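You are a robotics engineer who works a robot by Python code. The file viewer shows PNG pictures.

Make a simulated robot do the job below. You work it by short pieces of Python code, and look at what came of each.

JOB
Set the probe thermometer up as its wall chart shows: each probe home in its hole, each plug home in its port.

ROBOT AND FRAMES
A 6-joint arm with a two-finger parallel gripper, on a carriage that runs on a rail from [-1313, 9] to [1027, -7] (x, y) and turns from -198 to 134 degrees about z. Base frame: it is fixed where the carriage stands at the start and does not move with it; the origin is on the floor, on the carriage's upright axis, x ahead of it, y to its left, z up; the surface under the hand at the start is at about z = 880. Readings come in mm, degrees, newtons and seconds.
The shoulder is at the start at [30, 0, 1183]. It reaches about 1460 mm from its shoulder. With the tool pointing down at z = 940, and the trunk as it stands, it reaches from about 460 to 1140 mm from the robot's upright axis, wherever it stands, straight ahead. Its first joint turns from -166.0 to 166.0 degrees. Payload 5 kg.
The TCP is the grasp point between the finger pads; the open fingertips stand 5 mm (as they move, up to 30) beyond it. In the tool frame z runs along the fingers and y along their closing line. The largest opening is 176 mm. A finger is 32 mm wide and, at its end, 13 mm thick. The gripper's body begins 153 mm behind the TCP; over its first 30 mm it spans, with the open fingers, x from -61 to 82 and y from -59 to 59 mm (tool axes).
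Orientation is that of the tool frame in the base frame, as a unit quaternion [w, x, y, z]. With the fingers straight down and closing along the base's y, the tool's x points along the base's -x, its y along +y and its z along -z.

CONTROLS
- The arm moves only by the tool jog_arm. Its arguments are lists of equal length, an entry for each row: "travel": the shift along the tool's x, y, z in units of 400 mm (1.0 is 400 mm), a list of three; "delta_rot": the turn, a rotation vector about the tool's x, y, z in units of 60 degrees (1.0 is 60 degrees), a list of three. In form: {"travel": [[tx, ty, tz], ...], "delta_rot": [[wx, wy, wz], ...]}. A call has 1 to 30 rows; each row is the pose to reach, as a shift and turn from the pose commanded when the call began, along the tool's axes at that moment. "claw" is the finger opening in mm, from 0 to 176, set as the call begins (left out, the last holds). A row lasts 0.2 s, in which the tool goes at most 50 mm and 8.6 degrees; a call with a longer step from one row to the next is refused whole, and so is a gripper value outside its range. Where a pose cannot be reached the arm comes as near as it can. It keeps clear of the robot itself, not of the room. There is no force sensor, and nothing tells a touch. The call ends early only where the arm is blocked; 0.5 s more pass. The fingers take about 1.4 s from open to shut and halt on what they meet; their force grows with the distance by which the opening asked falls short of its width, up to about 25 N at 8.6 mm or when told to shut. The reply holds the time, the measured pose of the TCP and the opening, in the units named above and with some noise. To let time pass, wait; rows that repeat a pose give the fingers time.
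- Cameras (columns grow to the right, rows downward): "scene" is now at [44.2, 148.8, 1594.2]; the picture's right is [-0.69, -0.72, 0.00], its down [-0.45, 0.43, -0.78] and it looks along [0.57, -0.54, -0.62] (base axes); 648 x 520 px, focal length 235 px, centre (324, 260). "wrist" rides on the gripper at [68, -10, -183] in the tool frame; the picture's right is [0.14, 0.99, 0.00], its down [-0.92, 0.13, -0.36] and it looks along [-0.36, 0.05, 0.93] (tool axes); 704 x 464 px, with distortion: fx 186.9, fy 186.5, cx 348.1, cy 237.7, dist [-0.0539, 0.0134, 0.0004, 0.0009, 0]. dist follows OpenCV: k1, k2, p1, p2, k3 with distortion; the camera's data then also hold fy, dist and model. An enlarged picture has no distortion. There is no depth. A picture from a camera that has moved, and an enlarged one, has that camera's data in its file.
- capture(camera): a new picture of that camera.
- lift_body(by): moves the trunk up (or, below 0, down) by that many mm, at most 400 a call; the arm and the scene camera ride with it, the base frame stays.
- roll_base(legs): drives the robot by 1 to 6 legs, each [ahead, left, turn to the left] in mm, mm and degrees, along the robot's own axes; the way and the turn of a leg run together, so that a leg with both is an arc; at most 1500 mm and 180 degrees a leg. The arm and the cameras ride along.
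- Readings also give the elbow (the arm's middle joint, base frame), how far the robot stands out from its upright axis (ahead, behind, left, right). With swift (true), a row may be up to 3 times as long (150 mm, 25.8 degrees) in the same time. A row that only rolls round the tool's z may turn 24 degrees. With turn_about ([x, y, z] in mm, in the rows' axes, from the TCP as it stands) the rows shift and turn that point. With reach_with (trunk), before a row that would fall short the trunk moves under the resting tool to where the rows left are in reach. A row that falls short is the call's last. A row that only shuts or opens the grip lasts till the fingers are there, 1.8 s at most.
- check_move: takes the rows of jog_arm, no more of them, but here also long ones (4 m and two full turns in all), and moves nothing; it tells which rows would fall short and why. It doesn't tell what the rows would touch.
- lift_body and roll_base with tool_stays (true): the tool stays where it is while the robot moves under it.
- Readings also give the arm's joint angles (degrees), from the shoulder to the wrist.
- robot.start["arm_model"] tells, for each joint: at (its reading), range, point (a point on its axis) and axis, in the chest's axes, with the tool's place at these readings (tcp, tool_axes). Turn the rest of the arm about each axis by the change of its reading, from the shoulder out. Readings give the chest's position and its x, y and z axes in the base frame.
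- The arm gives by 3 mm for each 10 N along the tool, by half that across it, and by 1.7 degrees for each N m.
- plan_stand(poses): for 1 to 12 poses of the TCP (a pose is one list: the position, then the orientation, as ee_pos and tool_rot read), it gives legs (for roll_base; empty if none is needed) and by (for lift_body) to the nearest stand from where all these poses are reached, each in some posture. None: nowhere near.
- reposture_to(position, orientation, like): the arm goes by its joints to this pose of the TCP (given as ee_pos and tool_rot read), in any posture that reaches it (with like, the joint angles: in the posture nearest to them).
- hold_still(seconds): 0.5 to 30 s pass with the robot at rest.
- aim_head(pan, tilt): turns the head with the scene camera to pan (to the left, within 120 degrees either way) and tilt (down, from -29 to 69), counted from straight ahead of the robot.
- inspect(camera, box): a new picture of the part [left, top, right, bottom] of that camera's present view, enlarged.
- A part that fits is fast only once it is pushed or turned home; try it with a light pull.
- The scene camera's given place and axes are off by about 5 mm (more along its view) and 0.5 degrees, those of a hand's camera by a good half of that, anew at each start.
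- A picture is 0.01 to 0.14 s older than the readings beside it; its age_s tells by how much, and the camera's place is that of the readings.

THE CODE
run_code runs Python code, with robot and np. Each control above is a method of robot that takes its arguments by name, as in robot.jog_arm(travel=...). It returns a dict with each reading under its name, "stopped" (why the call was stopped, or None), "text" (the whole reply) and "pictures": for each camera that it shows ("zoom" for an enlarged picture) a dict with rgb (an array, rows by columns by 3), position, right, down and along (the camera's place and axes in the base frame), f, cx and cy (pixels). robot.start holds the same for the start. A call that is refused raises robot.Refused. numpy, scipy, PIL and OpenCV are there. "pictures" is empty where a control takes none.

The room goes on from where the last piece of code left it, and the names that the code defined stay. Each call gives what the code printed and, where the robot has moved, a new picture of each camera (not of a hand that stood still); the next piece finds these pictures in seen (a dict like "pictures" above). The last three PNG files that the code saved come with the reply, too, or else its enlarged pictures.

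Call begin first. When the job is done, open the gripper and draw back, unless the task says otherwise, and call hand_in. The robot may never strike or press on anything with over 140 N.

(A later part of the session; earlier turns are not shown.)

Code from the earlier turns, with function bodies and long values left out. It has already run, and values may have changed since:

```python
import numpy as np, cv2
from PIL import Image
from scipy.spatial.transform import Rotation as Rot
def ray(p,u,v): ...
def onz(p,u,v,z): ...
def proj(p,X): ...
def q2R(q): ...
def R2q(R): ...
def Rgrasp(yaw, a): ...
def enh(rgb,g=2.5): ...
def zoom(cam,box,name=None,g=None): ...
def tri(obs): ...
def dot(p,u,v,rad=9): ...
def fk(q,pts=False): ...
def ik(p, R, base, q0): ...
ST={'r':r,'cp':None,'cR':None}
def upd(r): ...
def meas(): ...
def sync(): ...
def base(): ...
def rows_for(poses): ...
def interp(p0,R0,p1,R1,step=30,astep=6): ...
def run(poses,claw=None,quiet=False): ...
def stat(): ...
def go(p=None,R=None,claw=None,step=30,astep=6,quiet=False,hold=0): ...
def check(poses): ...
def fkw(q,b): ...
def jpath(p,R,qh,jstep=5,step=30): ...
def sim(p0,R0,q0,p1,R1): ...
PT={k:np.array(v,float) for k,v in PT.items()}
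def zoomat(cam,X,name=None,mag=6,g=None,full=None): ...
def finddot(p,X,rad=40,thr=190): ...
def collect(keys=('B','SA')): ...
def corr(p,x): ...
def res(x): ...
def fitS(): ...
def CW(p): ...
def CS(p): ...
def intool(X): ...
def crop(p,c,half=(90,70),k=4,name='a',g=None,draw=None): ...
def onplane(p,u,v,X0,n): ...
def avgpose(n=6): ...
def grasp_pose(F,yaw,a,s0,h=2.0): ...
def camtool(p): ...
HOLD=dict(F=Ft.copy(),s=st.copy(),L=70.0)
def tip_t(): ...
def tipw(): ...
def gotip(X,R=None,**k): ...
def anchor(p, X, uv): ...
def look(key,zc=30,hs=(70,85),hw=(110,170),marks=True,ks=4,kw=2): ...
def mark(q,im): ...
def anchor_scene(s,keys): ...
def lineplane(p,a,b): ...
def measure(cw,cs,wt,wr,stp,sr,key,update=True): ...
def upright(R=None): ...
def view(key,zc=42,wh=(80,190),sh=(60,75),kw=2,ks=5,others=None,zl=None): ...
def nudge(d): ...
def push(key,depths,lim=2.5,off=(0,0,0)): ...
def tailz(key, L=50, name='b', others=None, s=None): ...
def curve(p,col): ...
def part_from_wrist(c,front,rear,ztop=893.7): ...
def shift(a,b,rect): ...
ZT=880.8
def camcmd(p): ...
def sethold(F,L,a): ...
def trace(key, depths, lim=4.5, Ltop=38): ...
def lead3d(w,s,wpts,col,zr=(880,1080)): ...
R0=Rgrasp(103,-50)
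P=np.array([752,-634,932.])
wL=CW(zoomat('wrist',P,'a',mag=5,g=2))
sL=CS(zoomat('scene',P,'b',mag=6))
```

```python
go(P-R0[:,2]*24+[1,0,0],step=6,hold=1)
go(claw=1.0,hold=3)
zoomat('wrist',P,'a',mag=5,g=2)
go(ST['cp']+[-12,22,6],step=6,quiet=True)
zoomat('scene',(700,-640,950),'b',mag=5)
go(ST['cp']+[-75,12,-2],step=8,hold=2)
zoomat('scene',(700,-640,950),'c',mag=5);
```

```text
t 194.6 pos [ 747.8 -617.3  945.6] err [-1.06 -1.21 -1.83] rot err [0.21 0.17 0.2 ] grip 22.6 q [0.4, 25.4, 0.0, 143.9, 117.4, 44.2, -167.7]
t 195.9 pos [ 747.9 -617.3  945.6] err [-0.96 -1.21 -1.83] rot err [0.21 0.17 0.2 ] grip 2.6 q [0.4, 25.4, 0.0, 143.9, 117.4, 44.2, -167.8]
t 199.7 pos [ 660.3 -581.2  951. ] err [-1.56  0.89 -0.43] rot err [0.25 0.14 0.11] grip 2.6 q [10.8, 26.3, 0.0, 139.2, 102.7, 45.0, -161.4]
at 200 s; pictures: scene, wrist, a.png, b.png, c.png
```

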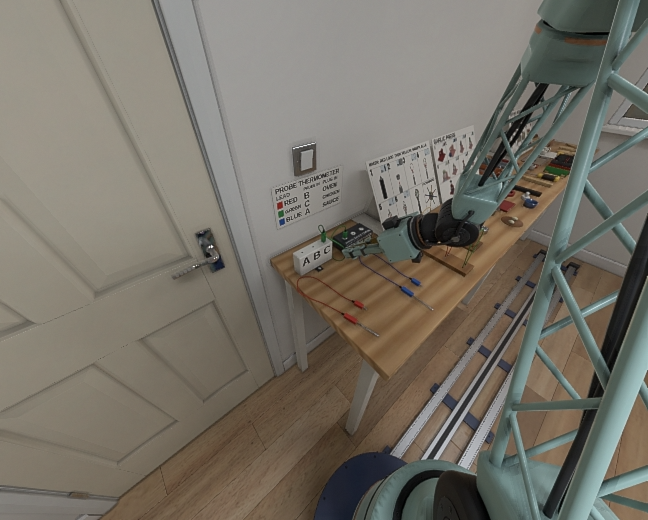

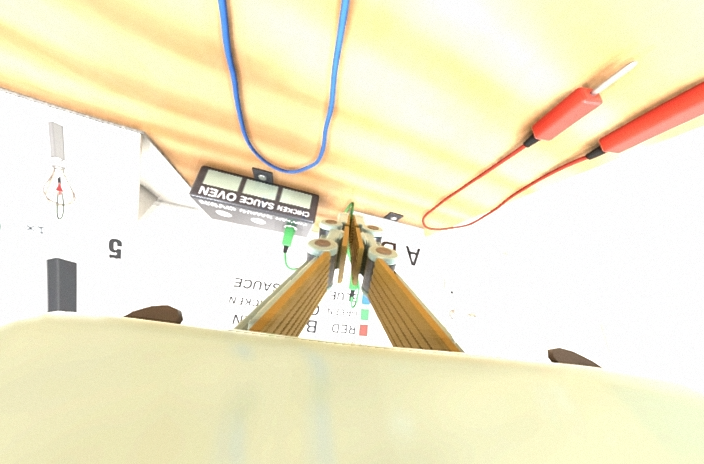

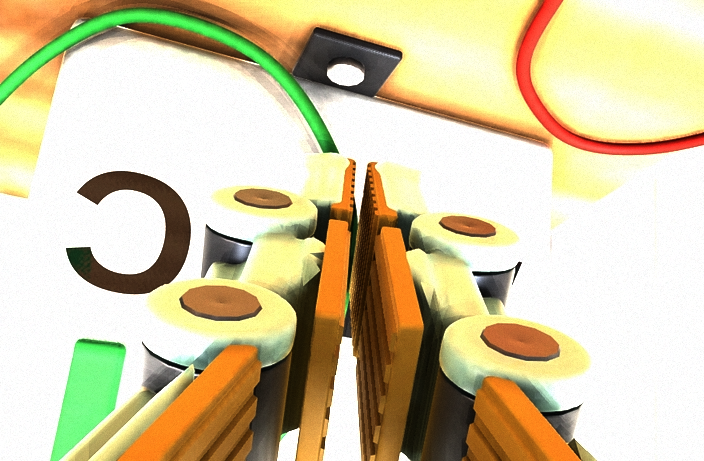

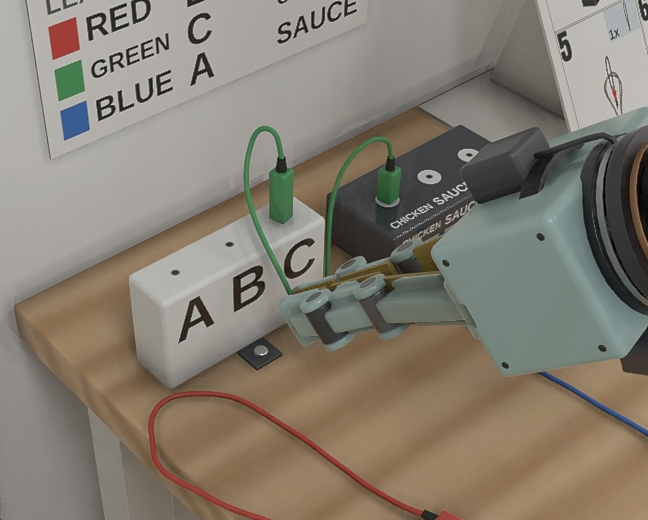

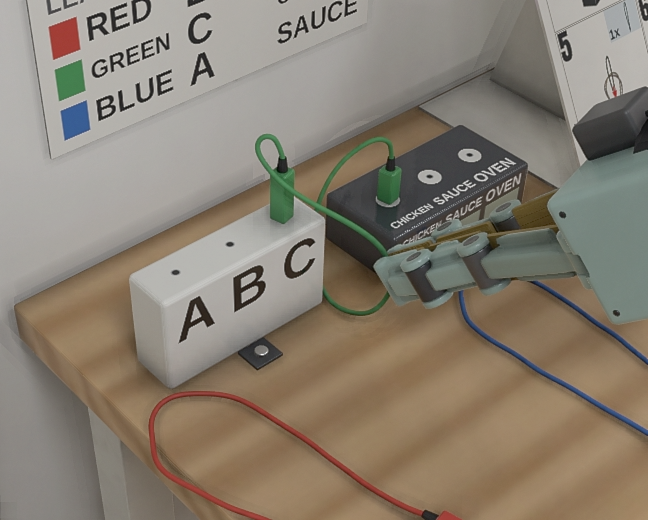

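```python
go(ST['cp']+[-18,-15,-12],step=6,hold=1)
zoomat('scene',(700,-640,950),'a',mag=5)
go(claw=14,hold=3)
go(ST['cp']-ST['cR'][:,2]*30,step=4,quiet=True)
go(ST['cp']+[0,30,60],step=12,hold=5)
zoomat('scene',(700,-640,950),'b',mag=5);
```

```text
t 201.1 pos [ 642.7 -596.4  937.4] err [-1.16  0.69 -2.03] rot err [0.22 0.03 0.26] grip 2.6 q [10.7, 28.6, 0.0, 136.7, 102.5, 45.0, -161.1]
t 202.5 pos [ 642.8 -596.2  937.7] err [-1.06  0.89 -1.73] rot err [0.25 0.14 0.11] grip 14.3 q [10.7, 28.6, 0.0, 136.7, 102.7, 44.9, -161.2]
t 206.9 pos [ 638.7 -545.2 1019.2] err [ 0.01 -0.51  0.49] rot err [0.25 0.14 0.11] grip 14.3 q [15.8, 19.2, 0.0, 137.2, 88.8, 45.7, -148.5]
at 207 s; pictures: scene, wrist, a.png, b.png
```

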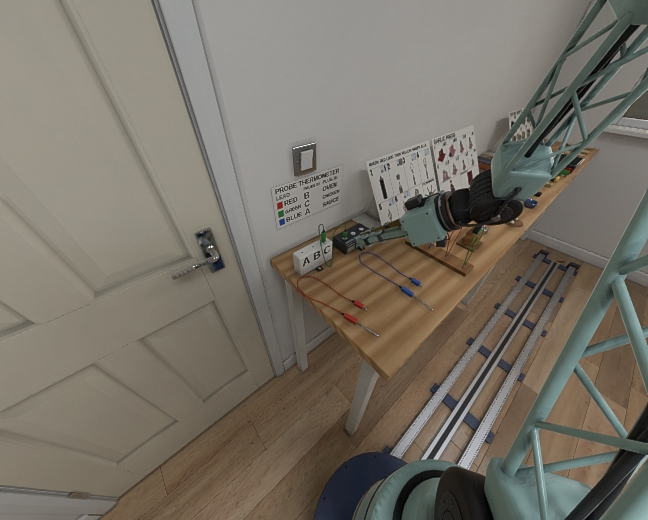

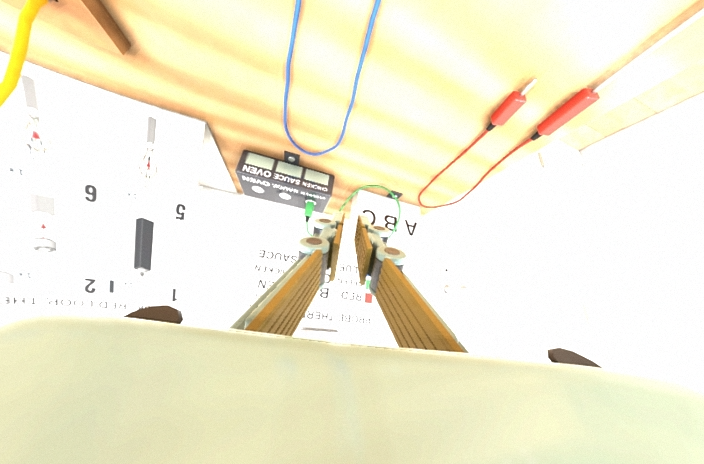

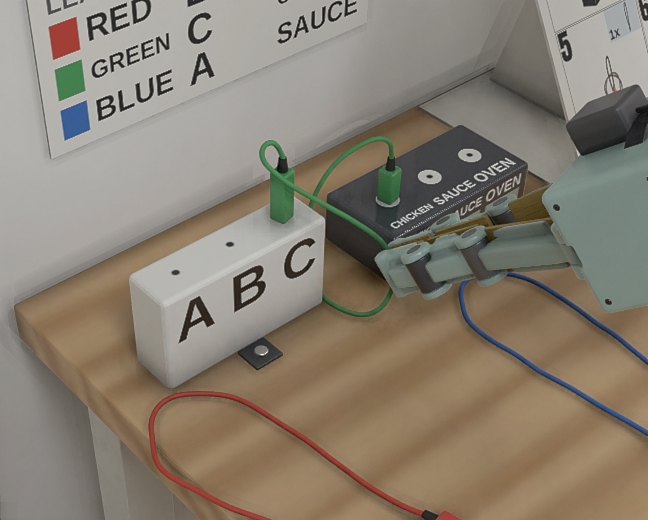

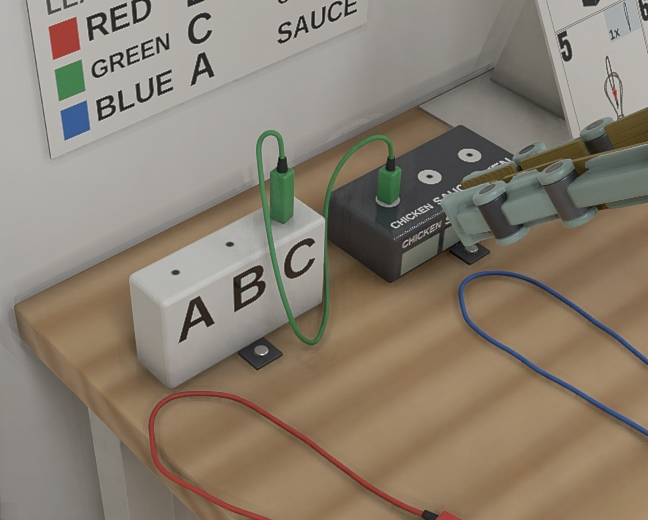

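```python
go((720,-560,1100),Rgrasp(103,-35),claw=90,step=20,astep=4,hold=1)
sL=CS(zoomat('scene',(690,-660,970),'b',mag=6))
wL=CW(zoomat('wrist',(720,-660,975),'a',mag=4,g=2))
```

```text
t 208.9 pos [ 721.6 -560.3 1098. ] err [ 1.6 -0.3 -2. ] rot err [0.06 0.03 0.01] grip 89.5 q [1.1, 6.0, 0.0, 131.7, 56.6, 34.1, -100.9]
at 209 s; pictures: scene, wrist, b.png, a.png
```

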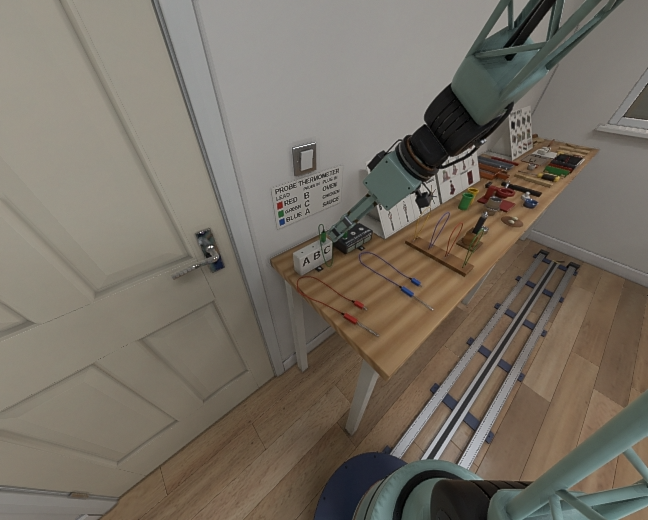

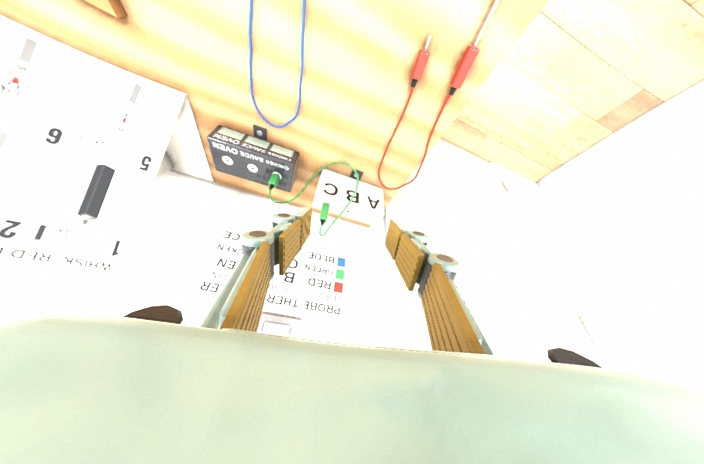

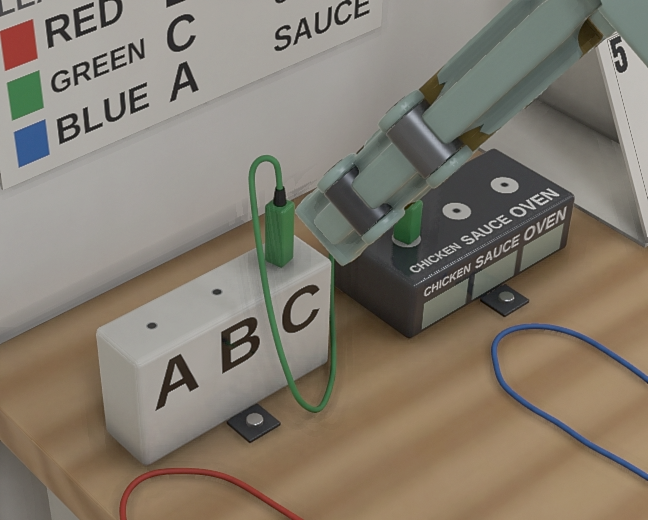

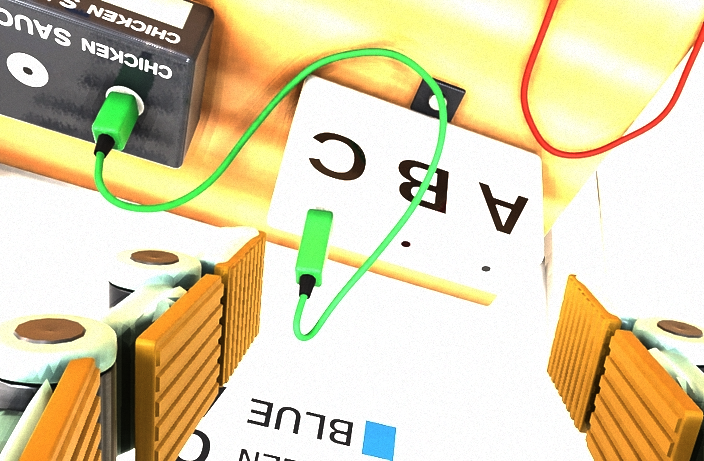

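```python
lead3d(wL,sL,[(304,337),(320,321),(345,291),(370,262),(395,232),(420,196),(437,155),(442,115),(425,75),(380,52)],'g')
```

```text
(304, 337) [[707.0, -679.0, 1030.0]]
(320, 321) [[714.0, -683.0, 1016.0], [711.0, -664.0, 1030.0]]
(345, 291) [[721.0, -672.0, 1004.0], [719.0, -661.0, 1013.0], [717.0, -648.0, 1022.0]]
(370, 262) [[728.0, -659.0, 993.0], [725.0, -646.0, 1005.0]]
(395, 232) [[735.0, -647.0, 982.0], [714.0, -562.0, 1063.0]]
(420, 196) [[741.0, -634.0, 968.0], [719.0, -556.0, 1051.0]]
(437, 155) [[744.0, -623.0, 951.0]]
(442, 115) [[743.0, -616.0, 932.0], [735.0, -591.0, 964.0]]
(425, 75) [[732.0, -615.0, 908.0], [728.0, -600.0, 930.0]]
(380, 52) [[711.0, -630.0, 881.0], [710.0, -623.0, 892.0]]
at 209 s; pictures: none, as the robot has not moved
```

```python
go((740,-480,1090),Rgrasp(103,0),claw=36,step=25,astep=4,quiet=True)
A=40; s0=33
gp,gR=grasp_pose((807,-406,887.6),103,A,s0,h=0.6)
go(gp+[0,0,70],gR,step=20,astep=4,quiet=True)
go(gp+[0,0,22],step=10,hold=2)
wa=CW(zoomat('wrist',(811,-425,887),None,mag=6));
c1=crop(wa,proj(wa,(811,-425,890)),half=(130,135),k=3,name='a',g=2)
sg=CS(zoomat('scene',(800,-400,887),'b',mag=6))
```

```text
t 215.2 pos [ 816.2 -444.7  934.8] err [ 0.34 -0.33 -1.1 ] rot err [0.08 0.37 0.26] grip 36.1 q [-29.8, 30.9, 0.0, 120.7, -16.9, 66.7, -11.9]
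at 215 s; pictures: scene, wrist, a.png, b.png
```

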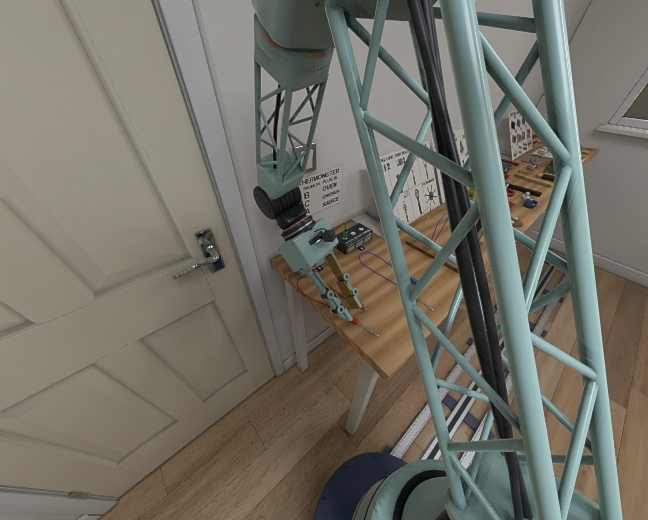

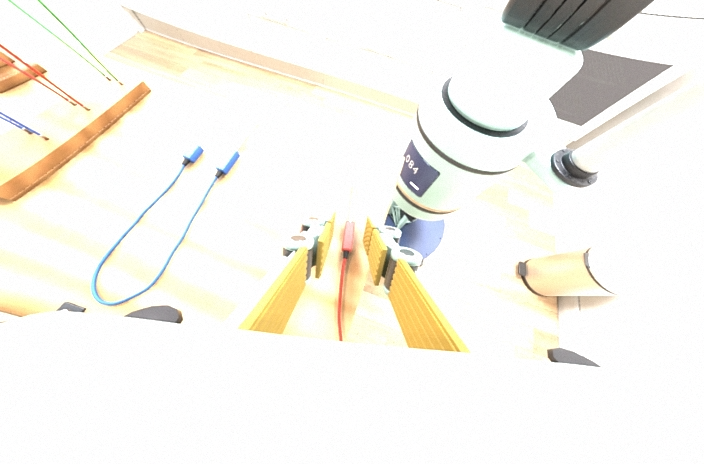

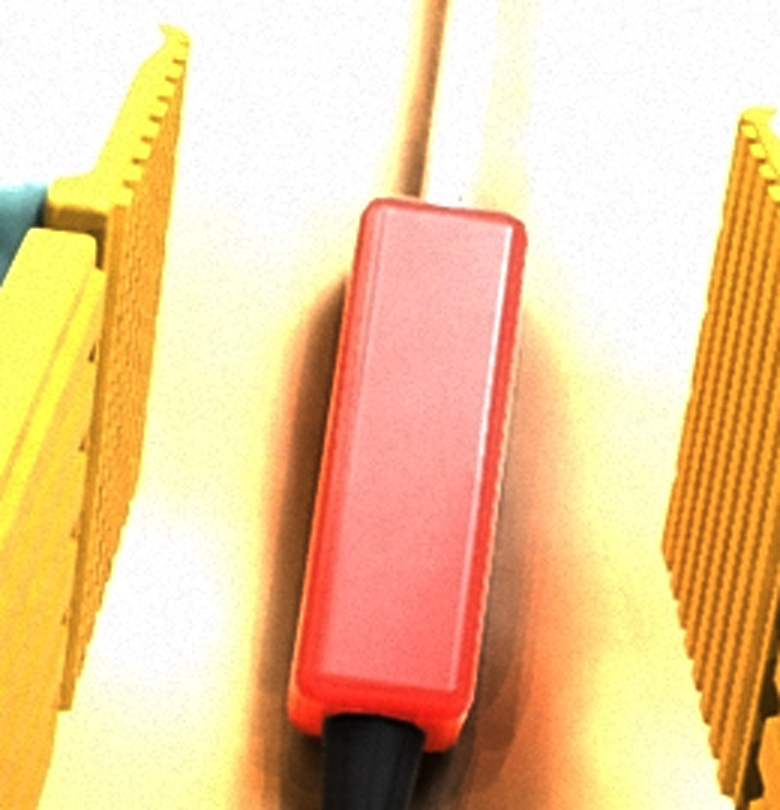

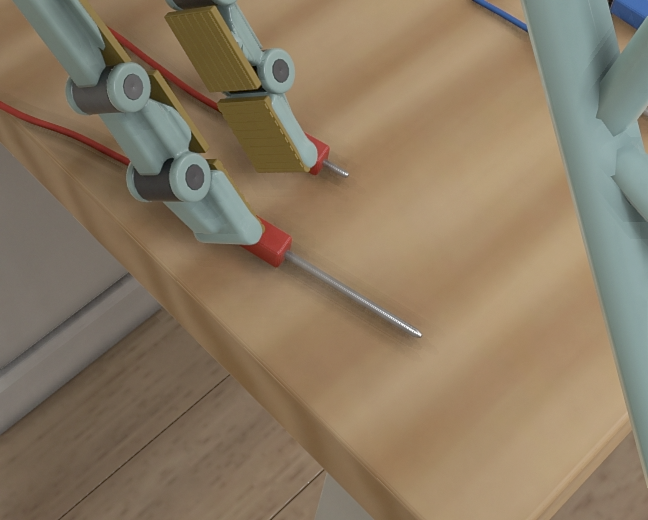

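```python
part_from_wrist(c1,(446,206),(385,702),ztop=893.4)
F,yaw,L=part_from_wrist(camcmd(c1),(446,206),(385,702),ztop=ZT+12.3)
print(onz(sg,421,335,887.6),onz(sg,287,255,887.6))
gp,gR=grasp_pose(F,yaw,A,s0,h=0.8); print(gp-ST['cp'])
go(gp+[0,0,8],gR,step=5,quiet=True)
go(gp,step=3,hold=1)
go(claw=0,hold=4)
sethold(F,70.0,A)
go(ST['cp']+[0,0,15],step=4,hold=4)
zoomat('wrist',F-[0,20,-15],'b',mag=6,g=2)
zoomat('scene',F,'c',mag=6);
```

```text
F [ 809.44 -409.62  893.4 ] B [ 818.03 -447.47  893.4 ] len 38.8 yaw 102.8
F [ 809.43 -410.38  893.1 ] B [ 817.95 -448.37  893.1 ] len 38.9 yaw 102.6
[ 794.3  -340.38  887.6 ] [ 809.32 -407.1   887.6 ]
[  2.19  -4.43 -21.8 ]
t 217.3 pos [ 818.2 -447.4  913.3] err [ 0.15  1.41 -0.8 ] rot err [-0.2   0.27  0.07] grip 36.1 q [-29.8, 32.8, 0.0, 120.8, -16.8, 64.8, -11.0]
t 218.9 pos [ 818.2 -447.4  913.2] err [ 0.15  1.41 -0.9 ] rot err [-0.2   0.27  0.07] grip 13.2 q [-29.8, 32.8, 0.0, 120.8, -16.8, 64.7, -11.0]
{'F': array([12.81,  0.2 , 46.  ]), 's': array([0.77, 0.  , 0.64]), 'L': 70.0}
t 220.6 pos [ 816.9 -448.5  927.2] err [-1.15  0.31 -1.9 ] rot err [-0.2   0.27  0.07] grip 13.2 q [-29.8, 31.6, 0.0, 120.5, -16.6, 66.2, -11.5]
at 221 s; pictures: scene, wrist, b.png, c.png
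```

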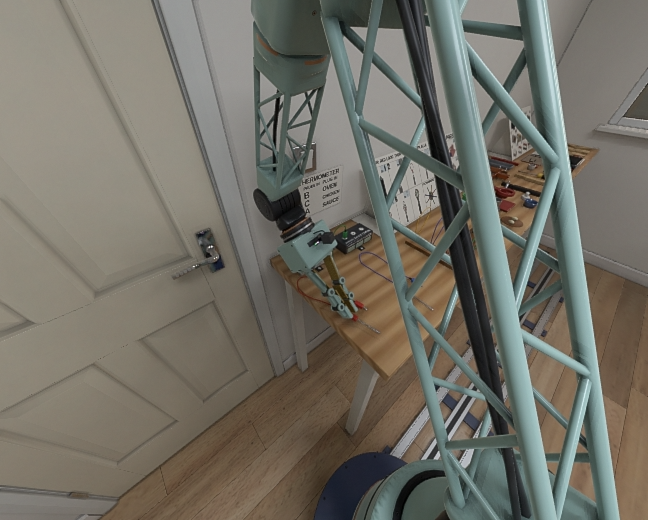

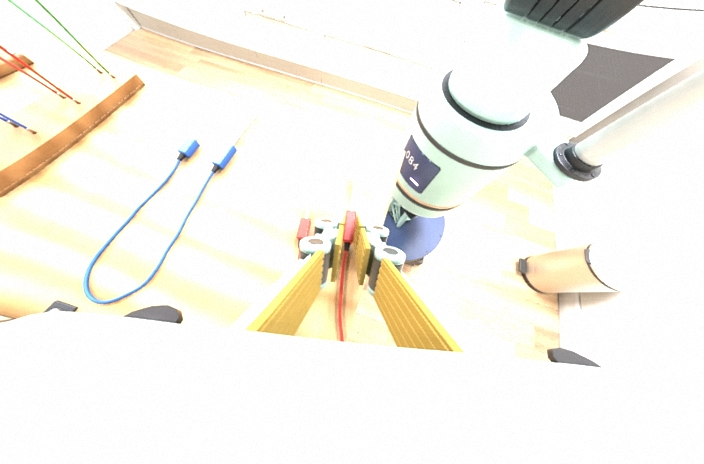

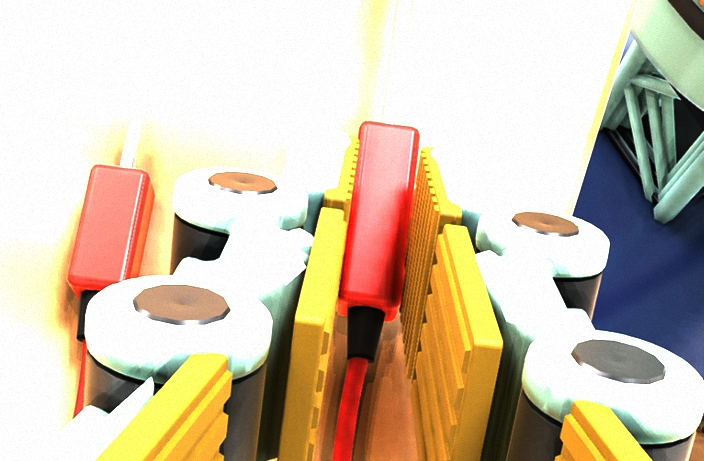

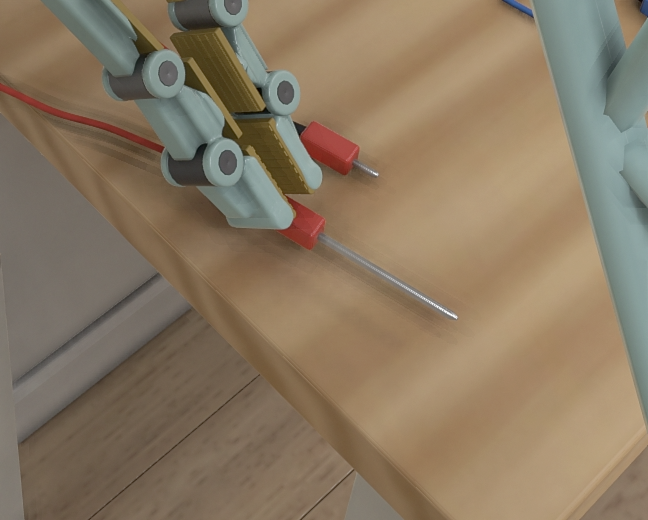

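```python
b=base()
way=[((800,-480,1020),Rgrasp(105,5)),((770,-570,1095),Rgrasp(110,A-90))]
q=ST['r']['joint angles'];p0,R0=ST['cp'],ST['cR']
for p,R in way+[(PT['B']+[0,0,15]-Rgrasp(105,A-90)@tip_t(),Rgrasp(105,A-90)),(PT['B']+[0,0,-75]-Rgrasp(105,A-90)@tip_t(),Rgrasp(105,A-90))]:
    q,mn,mx=sim(p0,R0,q,p,R);p0,R0=p,R;print(np.array(p),q,mn,mx)
go(*way[0],step=12,astep=4,quiet=True)
go(*way[1],step=12,astep=3,hold=2)
print(tipw())
zoomat('scene',(760,-580,990),'b',mag=3)
wa=zoomat('wrist',tipw()+[0,0,30],'c',mag=2.5,g=2)
```

```text
[ 800 -480 1020] [-20.5   11.03   0.   128.03  -4.1   45.08 -32.5 ] 45 3
[ 770 -570 1095] [   4.28    8.46    0.    139.6    84.42   44.35 -136.61] 31 7
[ 740.04 -647.44 1085.88] [  -0.94   13.2     0.    133.95   91.82   38.92 -134.97] 39 1
[ 740.04 -647.44  995.88] [  -0.94   21.58    0.    138.26  106.88   41.01 -154.53] 39 3
t 223.2 pos [ 802.2 -474.9 1003.1] err [ 32.2  95.1 -91.9] rot err [57.78 17.89 -5.02] grip 13.2 q [-22.2, 14.0, 0.0, 126.9, -7.7, 48.2, -27.4]
[ 779.42 -595.3   985.62]
at 223 s; pictures: scene, wrist, b.png, c.png
```

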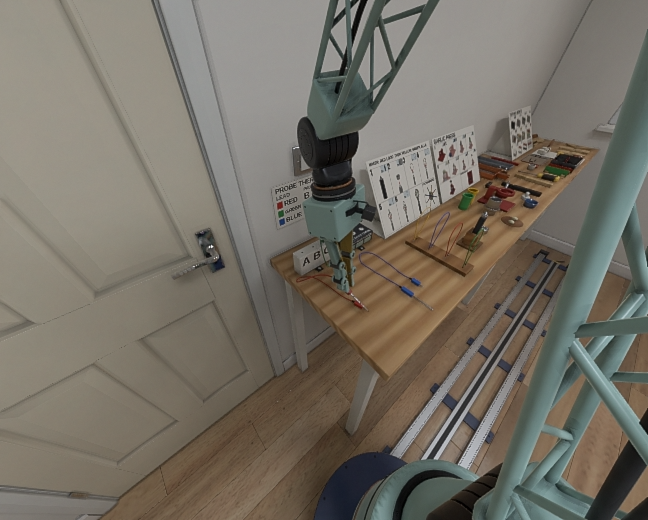

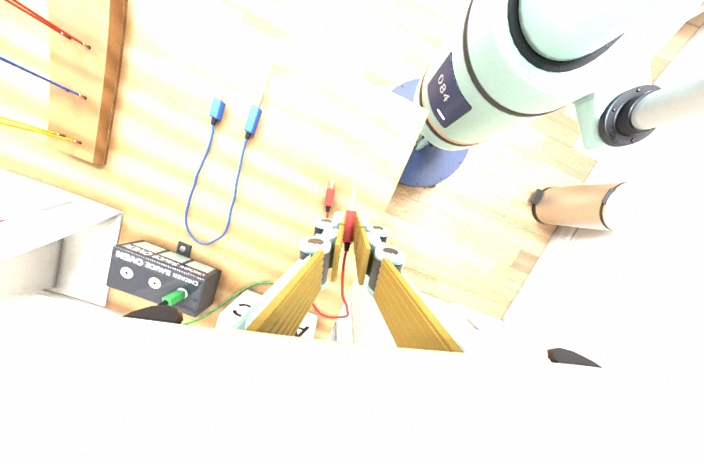

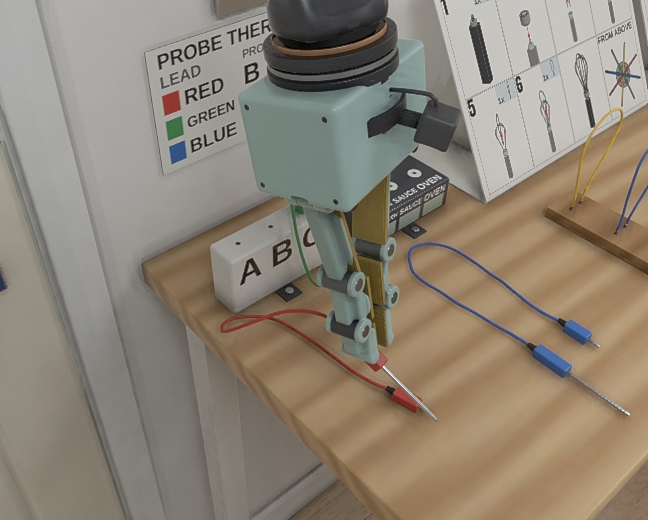

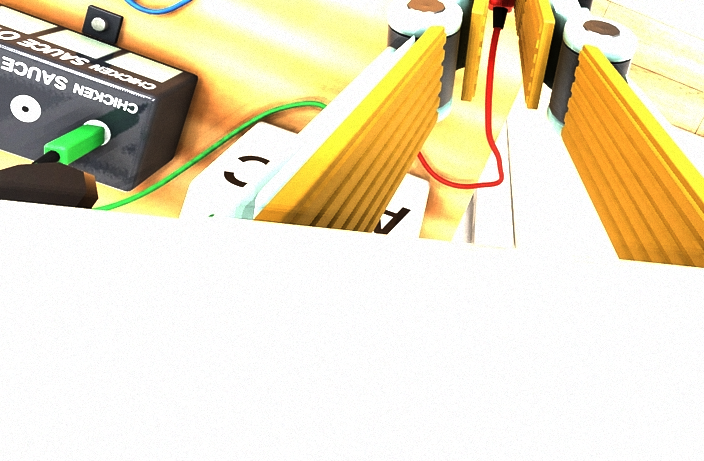

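```python
print(ST['r']['text']); print({k:v for k,v in ST['r'].items() if k not in ('text','pictures')})
```

```text
time_s: 223.2
ee_pos: [802.2, -474.9, 1003.1]
tool_rot: [-0.072, 0.61, 0.787, 0.056]
gripper_width: 13.2
joint angles: [-22.2, 14.0, 0.0, 126.9, -7.7, 48.2, -27.4]
elbow: [922.9, -218.8, 1666.2]
out of reach, approached as far as the arm can: row 1 (row 1: the arm would meet the robot's body; short by 5.0 mm and 2.0 degrees)
joints allow a turn about the tool's z of: [200.0, -140.0]
trunk travel left (down, up): [-15.0, 335.0]
robot x, y, heading: [1008.1, -5.1, -131.0]
stands out: [1755.0, 265.0, 338.0, 2029.0]
chest position: [1005.9, -7.0, 1048.6]
chest axes: [[-0.6529, -0.7575, 0.0001], [0.7575, -0.6529, 0.0002], [-0.0001, 0.0002, 1.0]]
head pan, tilt: [0.0, 41.9]
{'stopped': None, 'time_s': 223.2, 'ee_pos': [802.2, -474.9, 1003.1], 'tool_rot': [-0.072, 0.61, 0.787, 0.056], 'gripper_width': 13.2, 'joint angles': [-22.2, 14.0, 0.0, 126.9, -7.7, 48.2, -27.4], 'elbow': [922.9, -218.8, 1666.2], 'out of reach, approached as far as the arm can': "row 1 (row 1: the arm would meet the robot's body; short by 5.0 mm and 2.0 degrees)", "joints allow a turn about the tool's z of": [200.0, -140.0], 'trunk travel left (down, up)': [-15.0, 335.0], 'robot x, y, heading': [1008.1, -5.1, -131.0], 'stands out': [1755.0, 265.0, 338.0, 2029.0], 'chest position': [1005.9, -7.0, 1048.6], 'chest axes': [[-0.6529, -0.7575, 0.0001], [0.7575, -0.6529, 0.0002], [-0.0001, 0.0002, 1.0]], 'head pan, tilt': [0.0, 41.9]}
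at 223 s; pictures: none, as the robot has not moved
```

```python
class Short(Exception): pass
ERR=[]
def run(poses,claw=None,quiet=False):
    r=None
    for i in range(0,len(poses),30):
        ch=poses[i:i+30]; t,w=rows_for(ch)
        kw=dict(travel=t,delta_rot=w)
        if claw is not None: kw['claw']=float(claw)
        r=upd(robot.jog_arm(**kw))
        if r['stopped'] or any('reach' in k or 'short' in k for k in r):
            print('STOPPED',r['stopped'],r['text']); sync(); ERR.clear(); raise Short()
        ST['cp'],ST['cR']=ch[-1]
        p,R=meas(); ERR.append(np.r_[p-ST['cp'],np.degrees(Rot.from_matrix(R@ST['cR'].T).as_rotvec())])
    if not quiet: stat()
    return r
sync()
def chain(way,step=25,astep=6):
    ps=[];p0,R0=ST['cp'],ST['cR']
    for p,R in way:
        p=np.array(p,float); ps+=interp(p0,R0,p,R,step,astep); p0,R0=p,R
    return ps
RI=Rgrasp(106,A-90)
way=[((760,-500,1015),Rgrasp(108,5)),((765,-575,1095),Rgrasp(110,A-90)),(PT['B']+[25,30,15]-RI@tip_t(),RI),(PT['B']+[0,0,15]-RI@tip_t(),RI),(PT['B']+[0,0,-76]-RI@tip_t(),RI)]
ps=chain(way,30,6); print(len(ps)); check(ps)
```

```text
20
every row is in reach
at 223 s; pictures: scene, wrist
```

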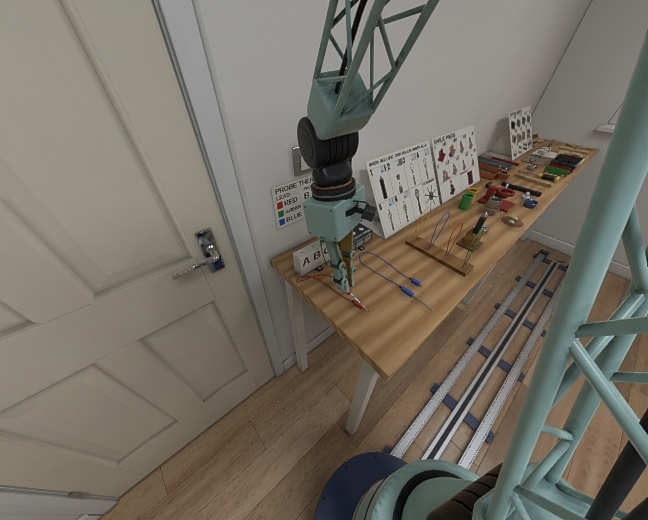

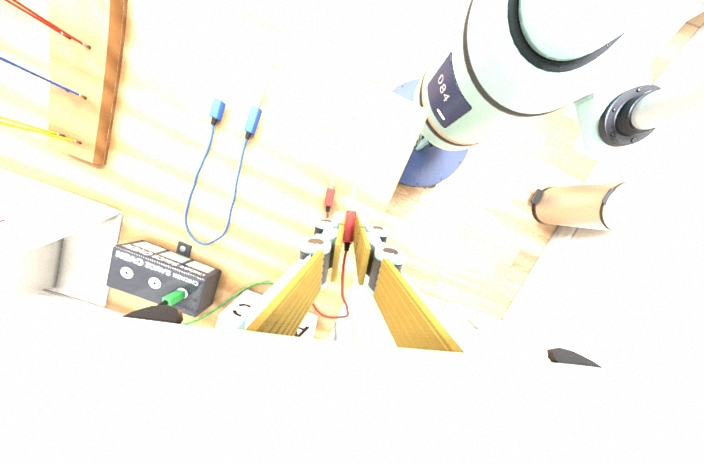

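```python
go(*way[0],step=12,astep=4)
go(*way[1],step=12,astep=3,hold=2)
print(tipw())
zoomat('scene',(760,-580,990),'b',mag=3)
wa=zoomat('wrist',tipw()+[0,0,20],'c',mag=2.5,g=2)
```

```text
t 224.6 pos [ 760.6 -498.8 1014.7] err [ 0.6  1.2 -0.3] rot err [ 0.05  0.21 -0.24] grip 13.2 q [-17.3, 13.6, 0.0, 124.8, -4.9, 45.3, -37.7]
t 229.1 pos [ 767.1 -574.  1095.9] err [2.1 1.  0.9] rot err [0.21 0.04 0.04] grip 12.8 q [4.4, 8.8, 0.0, 138.7, 83.8, 44.2, -135.6]
[ 774.42 -600.3   985.62]
at 229 s; pictures: scene, wrist, b.png, c.png
```

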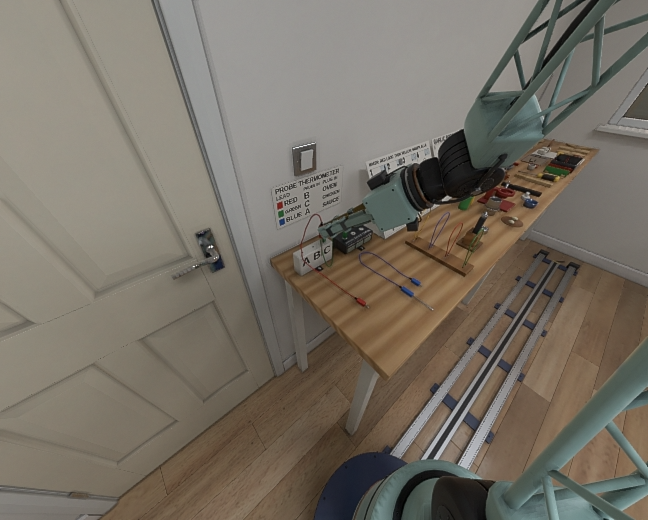

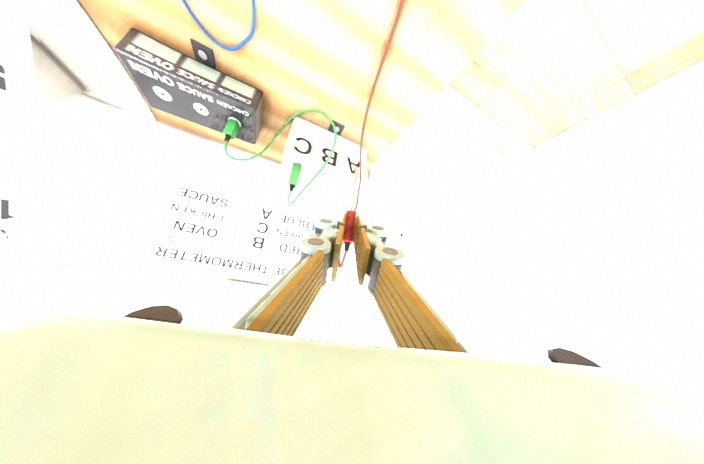

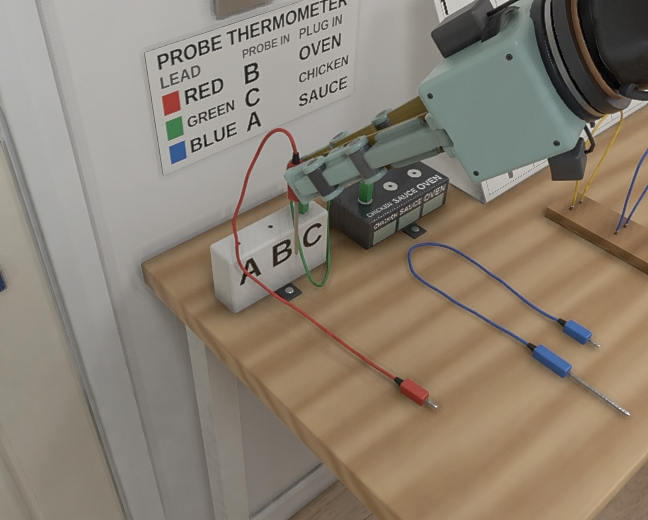

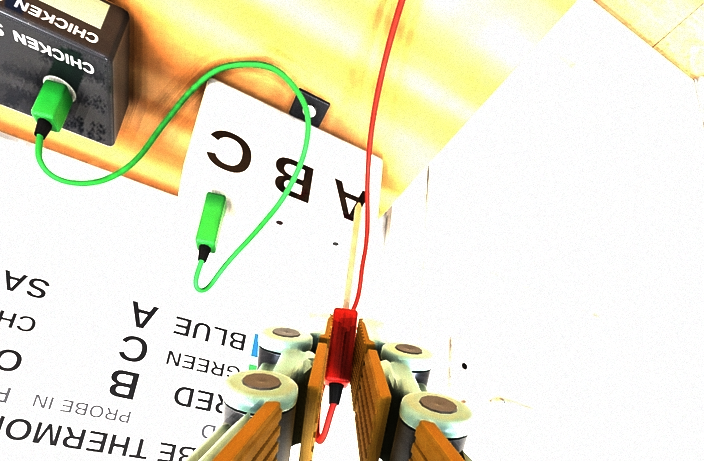

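```python
for yw,X in [(85,(790,-620,990)),(75,(780,-630,990)),(90,(800,-630,990))]:
    R=Rgrasp(yw,A-90); p=np.array(X)-R@tip_t()
    print(yw,X,sim(ST['cp'],ST['cR'],ST['r']['joint angles'],p,R)); check(chain([(p,R)],20,4))
```

```text
85 (790, -620, 990) (array([ -11.94,    2.69,    0.  ,  146.68,  131.33,   24.57, -150.06]), 25, 8)
every row is in reach
75 (780, -630, 990) (array([ -18.85,    2.7 ,    0.  ,  146.67,  163.74,   19.9 , -169.28]), 20, 11)
every row is in reach
90 (800, -630, 990) (array([ -10.63,    3.83,    0.  ,  145.22,  121.39,   26.98, -145.05]), 27, 7)
every row is in reach
at 229 s; pictures: scene, wrist
```

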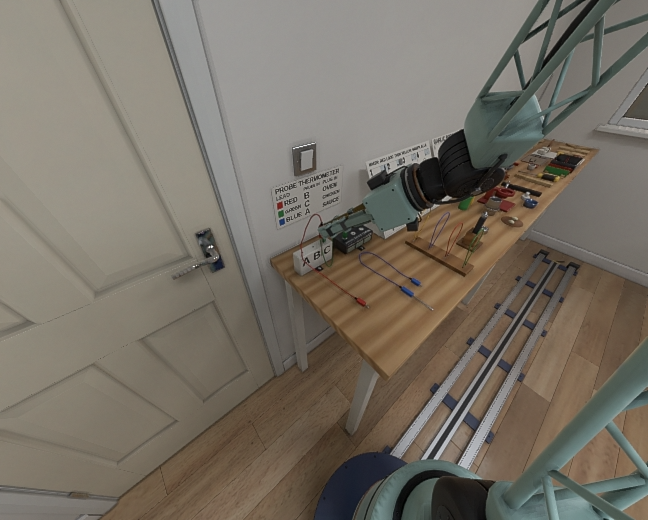

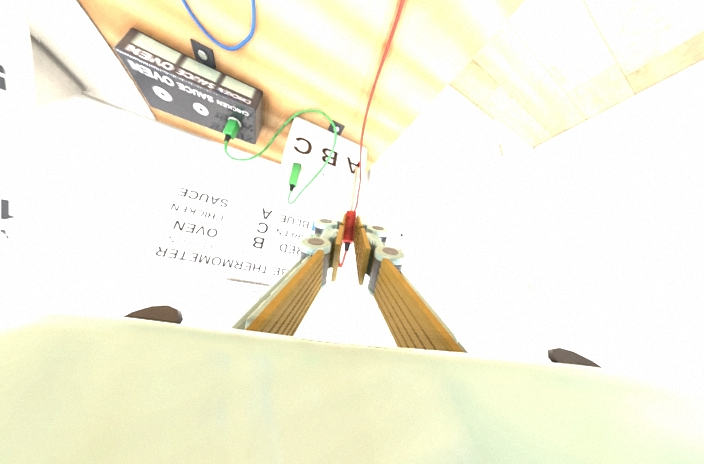

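```python
gotip(PT['B']+[5,40,25],RI,step=8,astep=2,quiet=True)
gotip(PT['B']+[0,0,15],RI,step=6,hold=2)
zoomat('scene',(750,-630,990),'c',mag=3)
cw,cs=view('B',42,others=['CH','SA','OV'][1:]+['B'])
```

```text
t 232.3 pos [ 741.7 -647.3 1085. ] err [ 2.11  0.27 -0.88] rot err [ 0.07  0.16 -0.11] grip 12.8 q [-0.8, 13.3, 0.0, 133.5, 90.5, 39.2, -134.4]
wrist shift [-0.28  2.94]
scene shift [[0.03, 0.08], [0.05, 0.09], [-0.04, 0.03]]
tip [185.88 190.49] root [121.24 718.4 ] hole [198.25  89.5 ]
tip [309.77 577.93] root [291.49  41.3 ] hole [313.4  684.52]
at 232 s; pictures: scene, wrist, c.png, a.png, b.png
```

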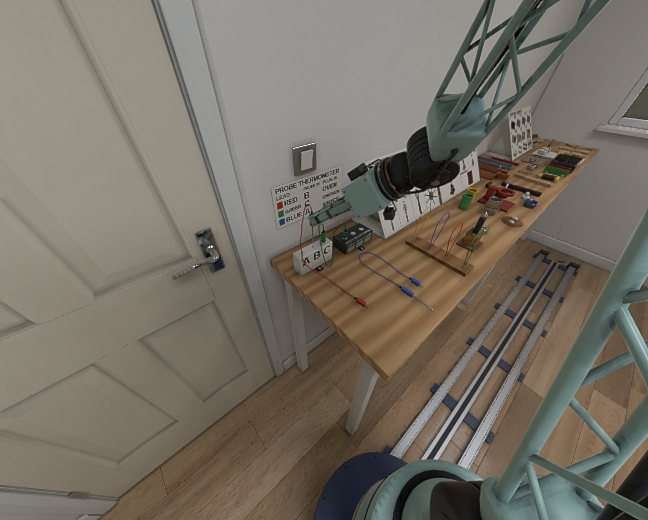

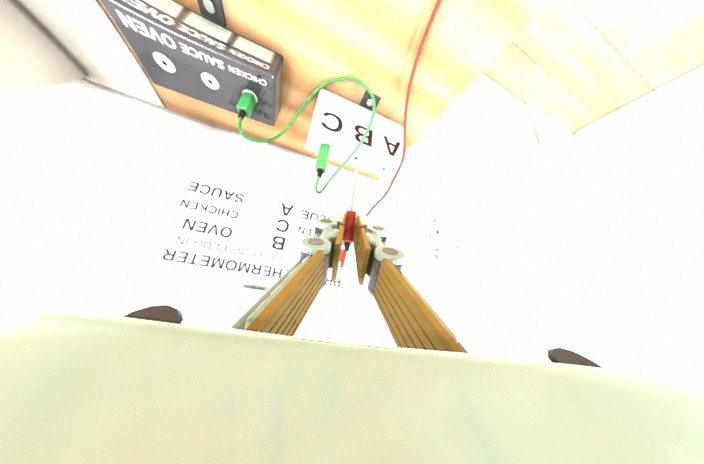

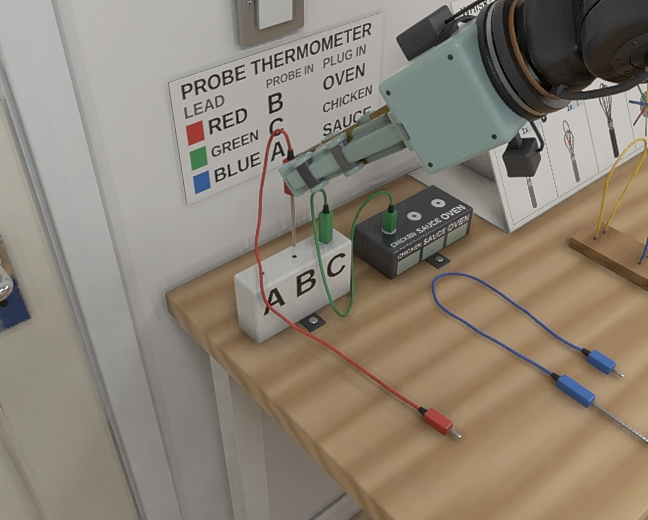

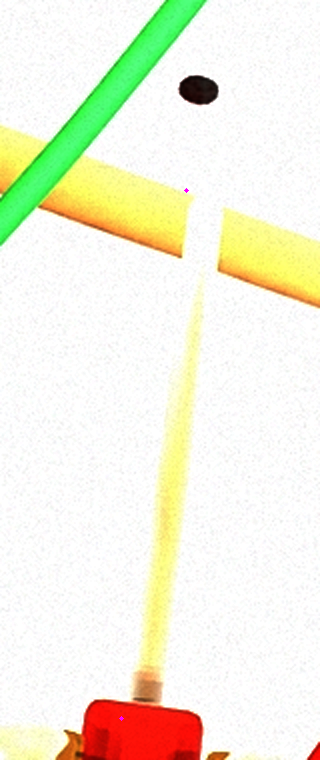

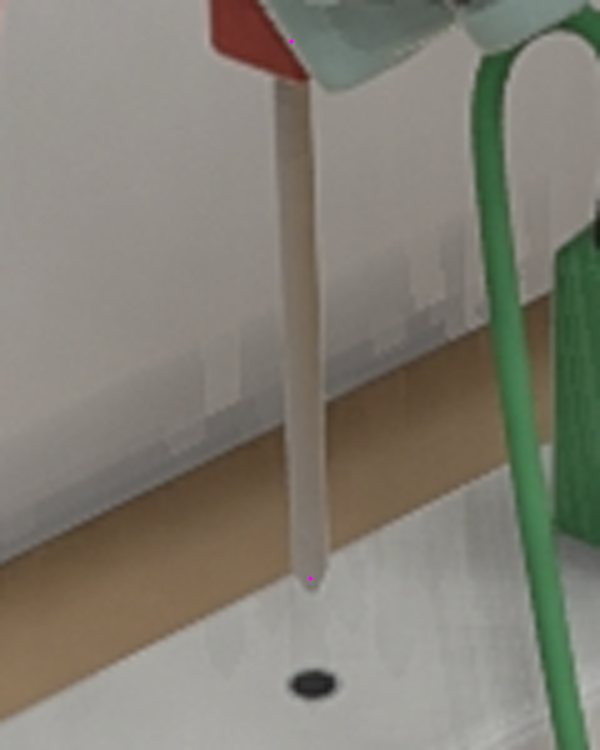

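```python
def measure2(cw,cs,w1,w2,stp,sr,key,direction=True):
    n=lineplane(cw,w1,w2); T=onplane(cs,*stp,cw['position'],n)
    d=np.cross(n,lineplane(cs,stp,sr)); d/=np.linalg.norm(d); d*=-np.sign(d[2])
    print('tip-hole',T-PT[key],'vs model',T-tipw(),'lean',np.degrees(d[:2]))
    if direction: HOLD['s']=ST['cR'].T@d
    HOLD['F']=intool(T)-HOLD['L']*HOLD['s']
measure2(cw,cs,(203.5,235),(148,690),(312,592),(293.5,90),'B')
gotip(PT['B']+[0,0,3],upright(),step=5,hold=2)
cw,cs=view('B',14,wh=(70,100),sh=(40,40),kw=4,ks=8,others=['B','SA','OV'])
```

```text
tip-hole [ 1.91  2.78 15.68] vs model [1.91 2.78 0.68] lean [0.08 0.32]
t 233.4 pos [ 740.  -650.  1072.7] err [ 2.17 -0.26 -0.38] rot err [ 0.39  0.08 -0.11] grip 12.8 q [-0.7, 14.6, 0.0, 133.9, 92.5, 39.3, -137.0]
wrist shift [2.45 0.15]
scene shift [[0.22, -0.52], [-0.01, 0.07], [0.03, 0.05]]
tip [303.48 251.33] root [ 177.51 1303.81] hole [308.37 210.45]
tip [332.22 455.33] root [ 303.6  -385.04] hole [333.37 489.09]
at 233 s; pictures: scene, wrist, a.png, b.png
```

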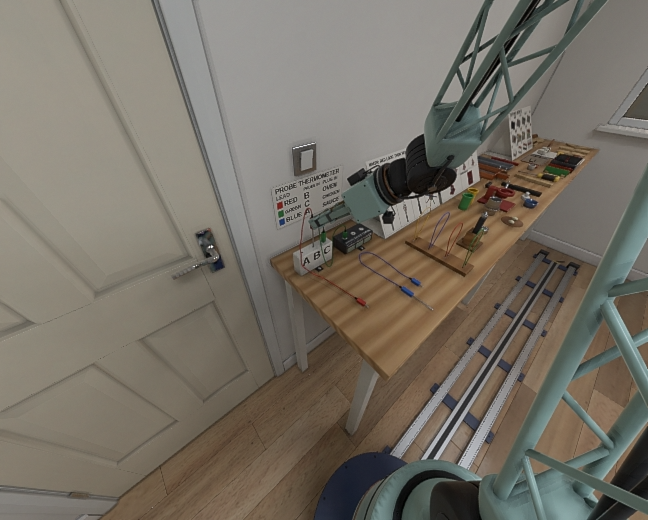

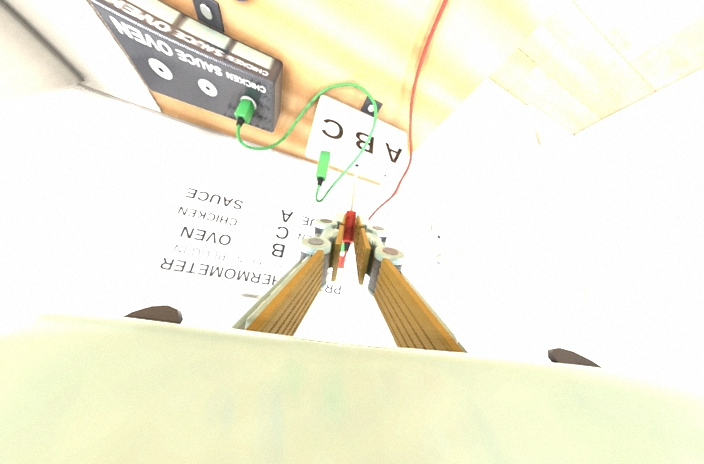

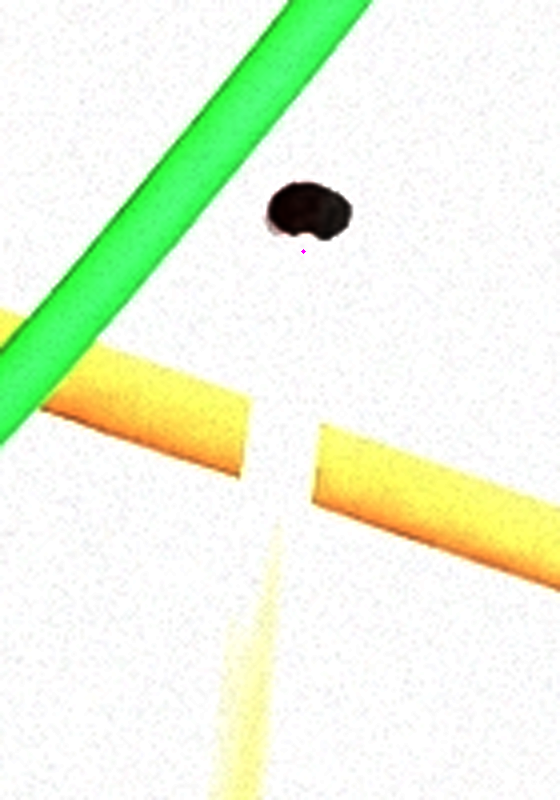

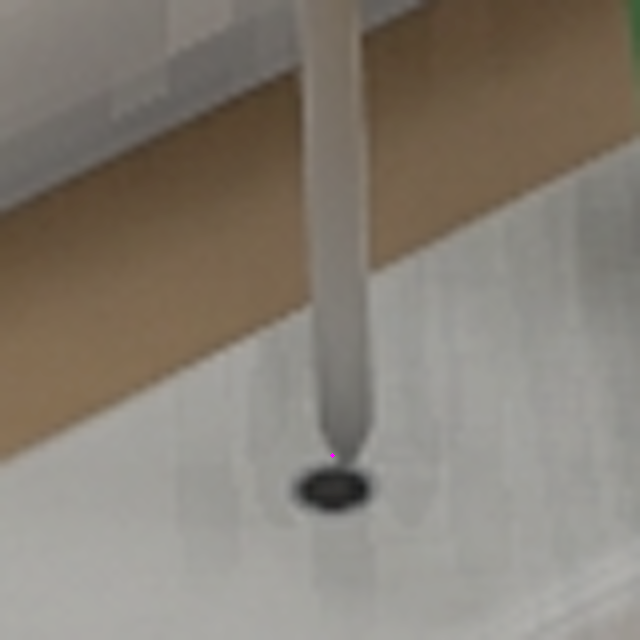

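```python
T,e=tri([(cw,306,232),(cs,346,469)]); print(T-PT['B'],e); nudge(T-tipw())
gotip(PT['B']+[0,0,2],step=3,hold=1)
cw,cs=view('B',14,wh=(70,100),sh=(40,40),kw=4,ks=8,others=['SA','OV'])
```

```text
[-0.31  1.05  2.39] [0.1, 0.1]
t 234.1 pos [ 740.1 -652.2 1073. ] err [ 1.97 -1.41  0.3 ] rot err [-0.09  0.12 -0.06] grip 12.8 q [-0.7, 14.8, 0.0, 134.1, 93.7, 39.7, -138.4]
wrist shift [-1.08 -1.67]
scene shift [[0.18, 0.07], [0.2, 0.06]]
tip [303.45 234.1 ] root [ 175.1  1298.64] hole [306.79 206.43]
tip [333.01 466.48] root [ 304.33 -372.49] hole [333.78 488.96]
at 234 s; pictures: scene, wrist, a.png, b.png
```

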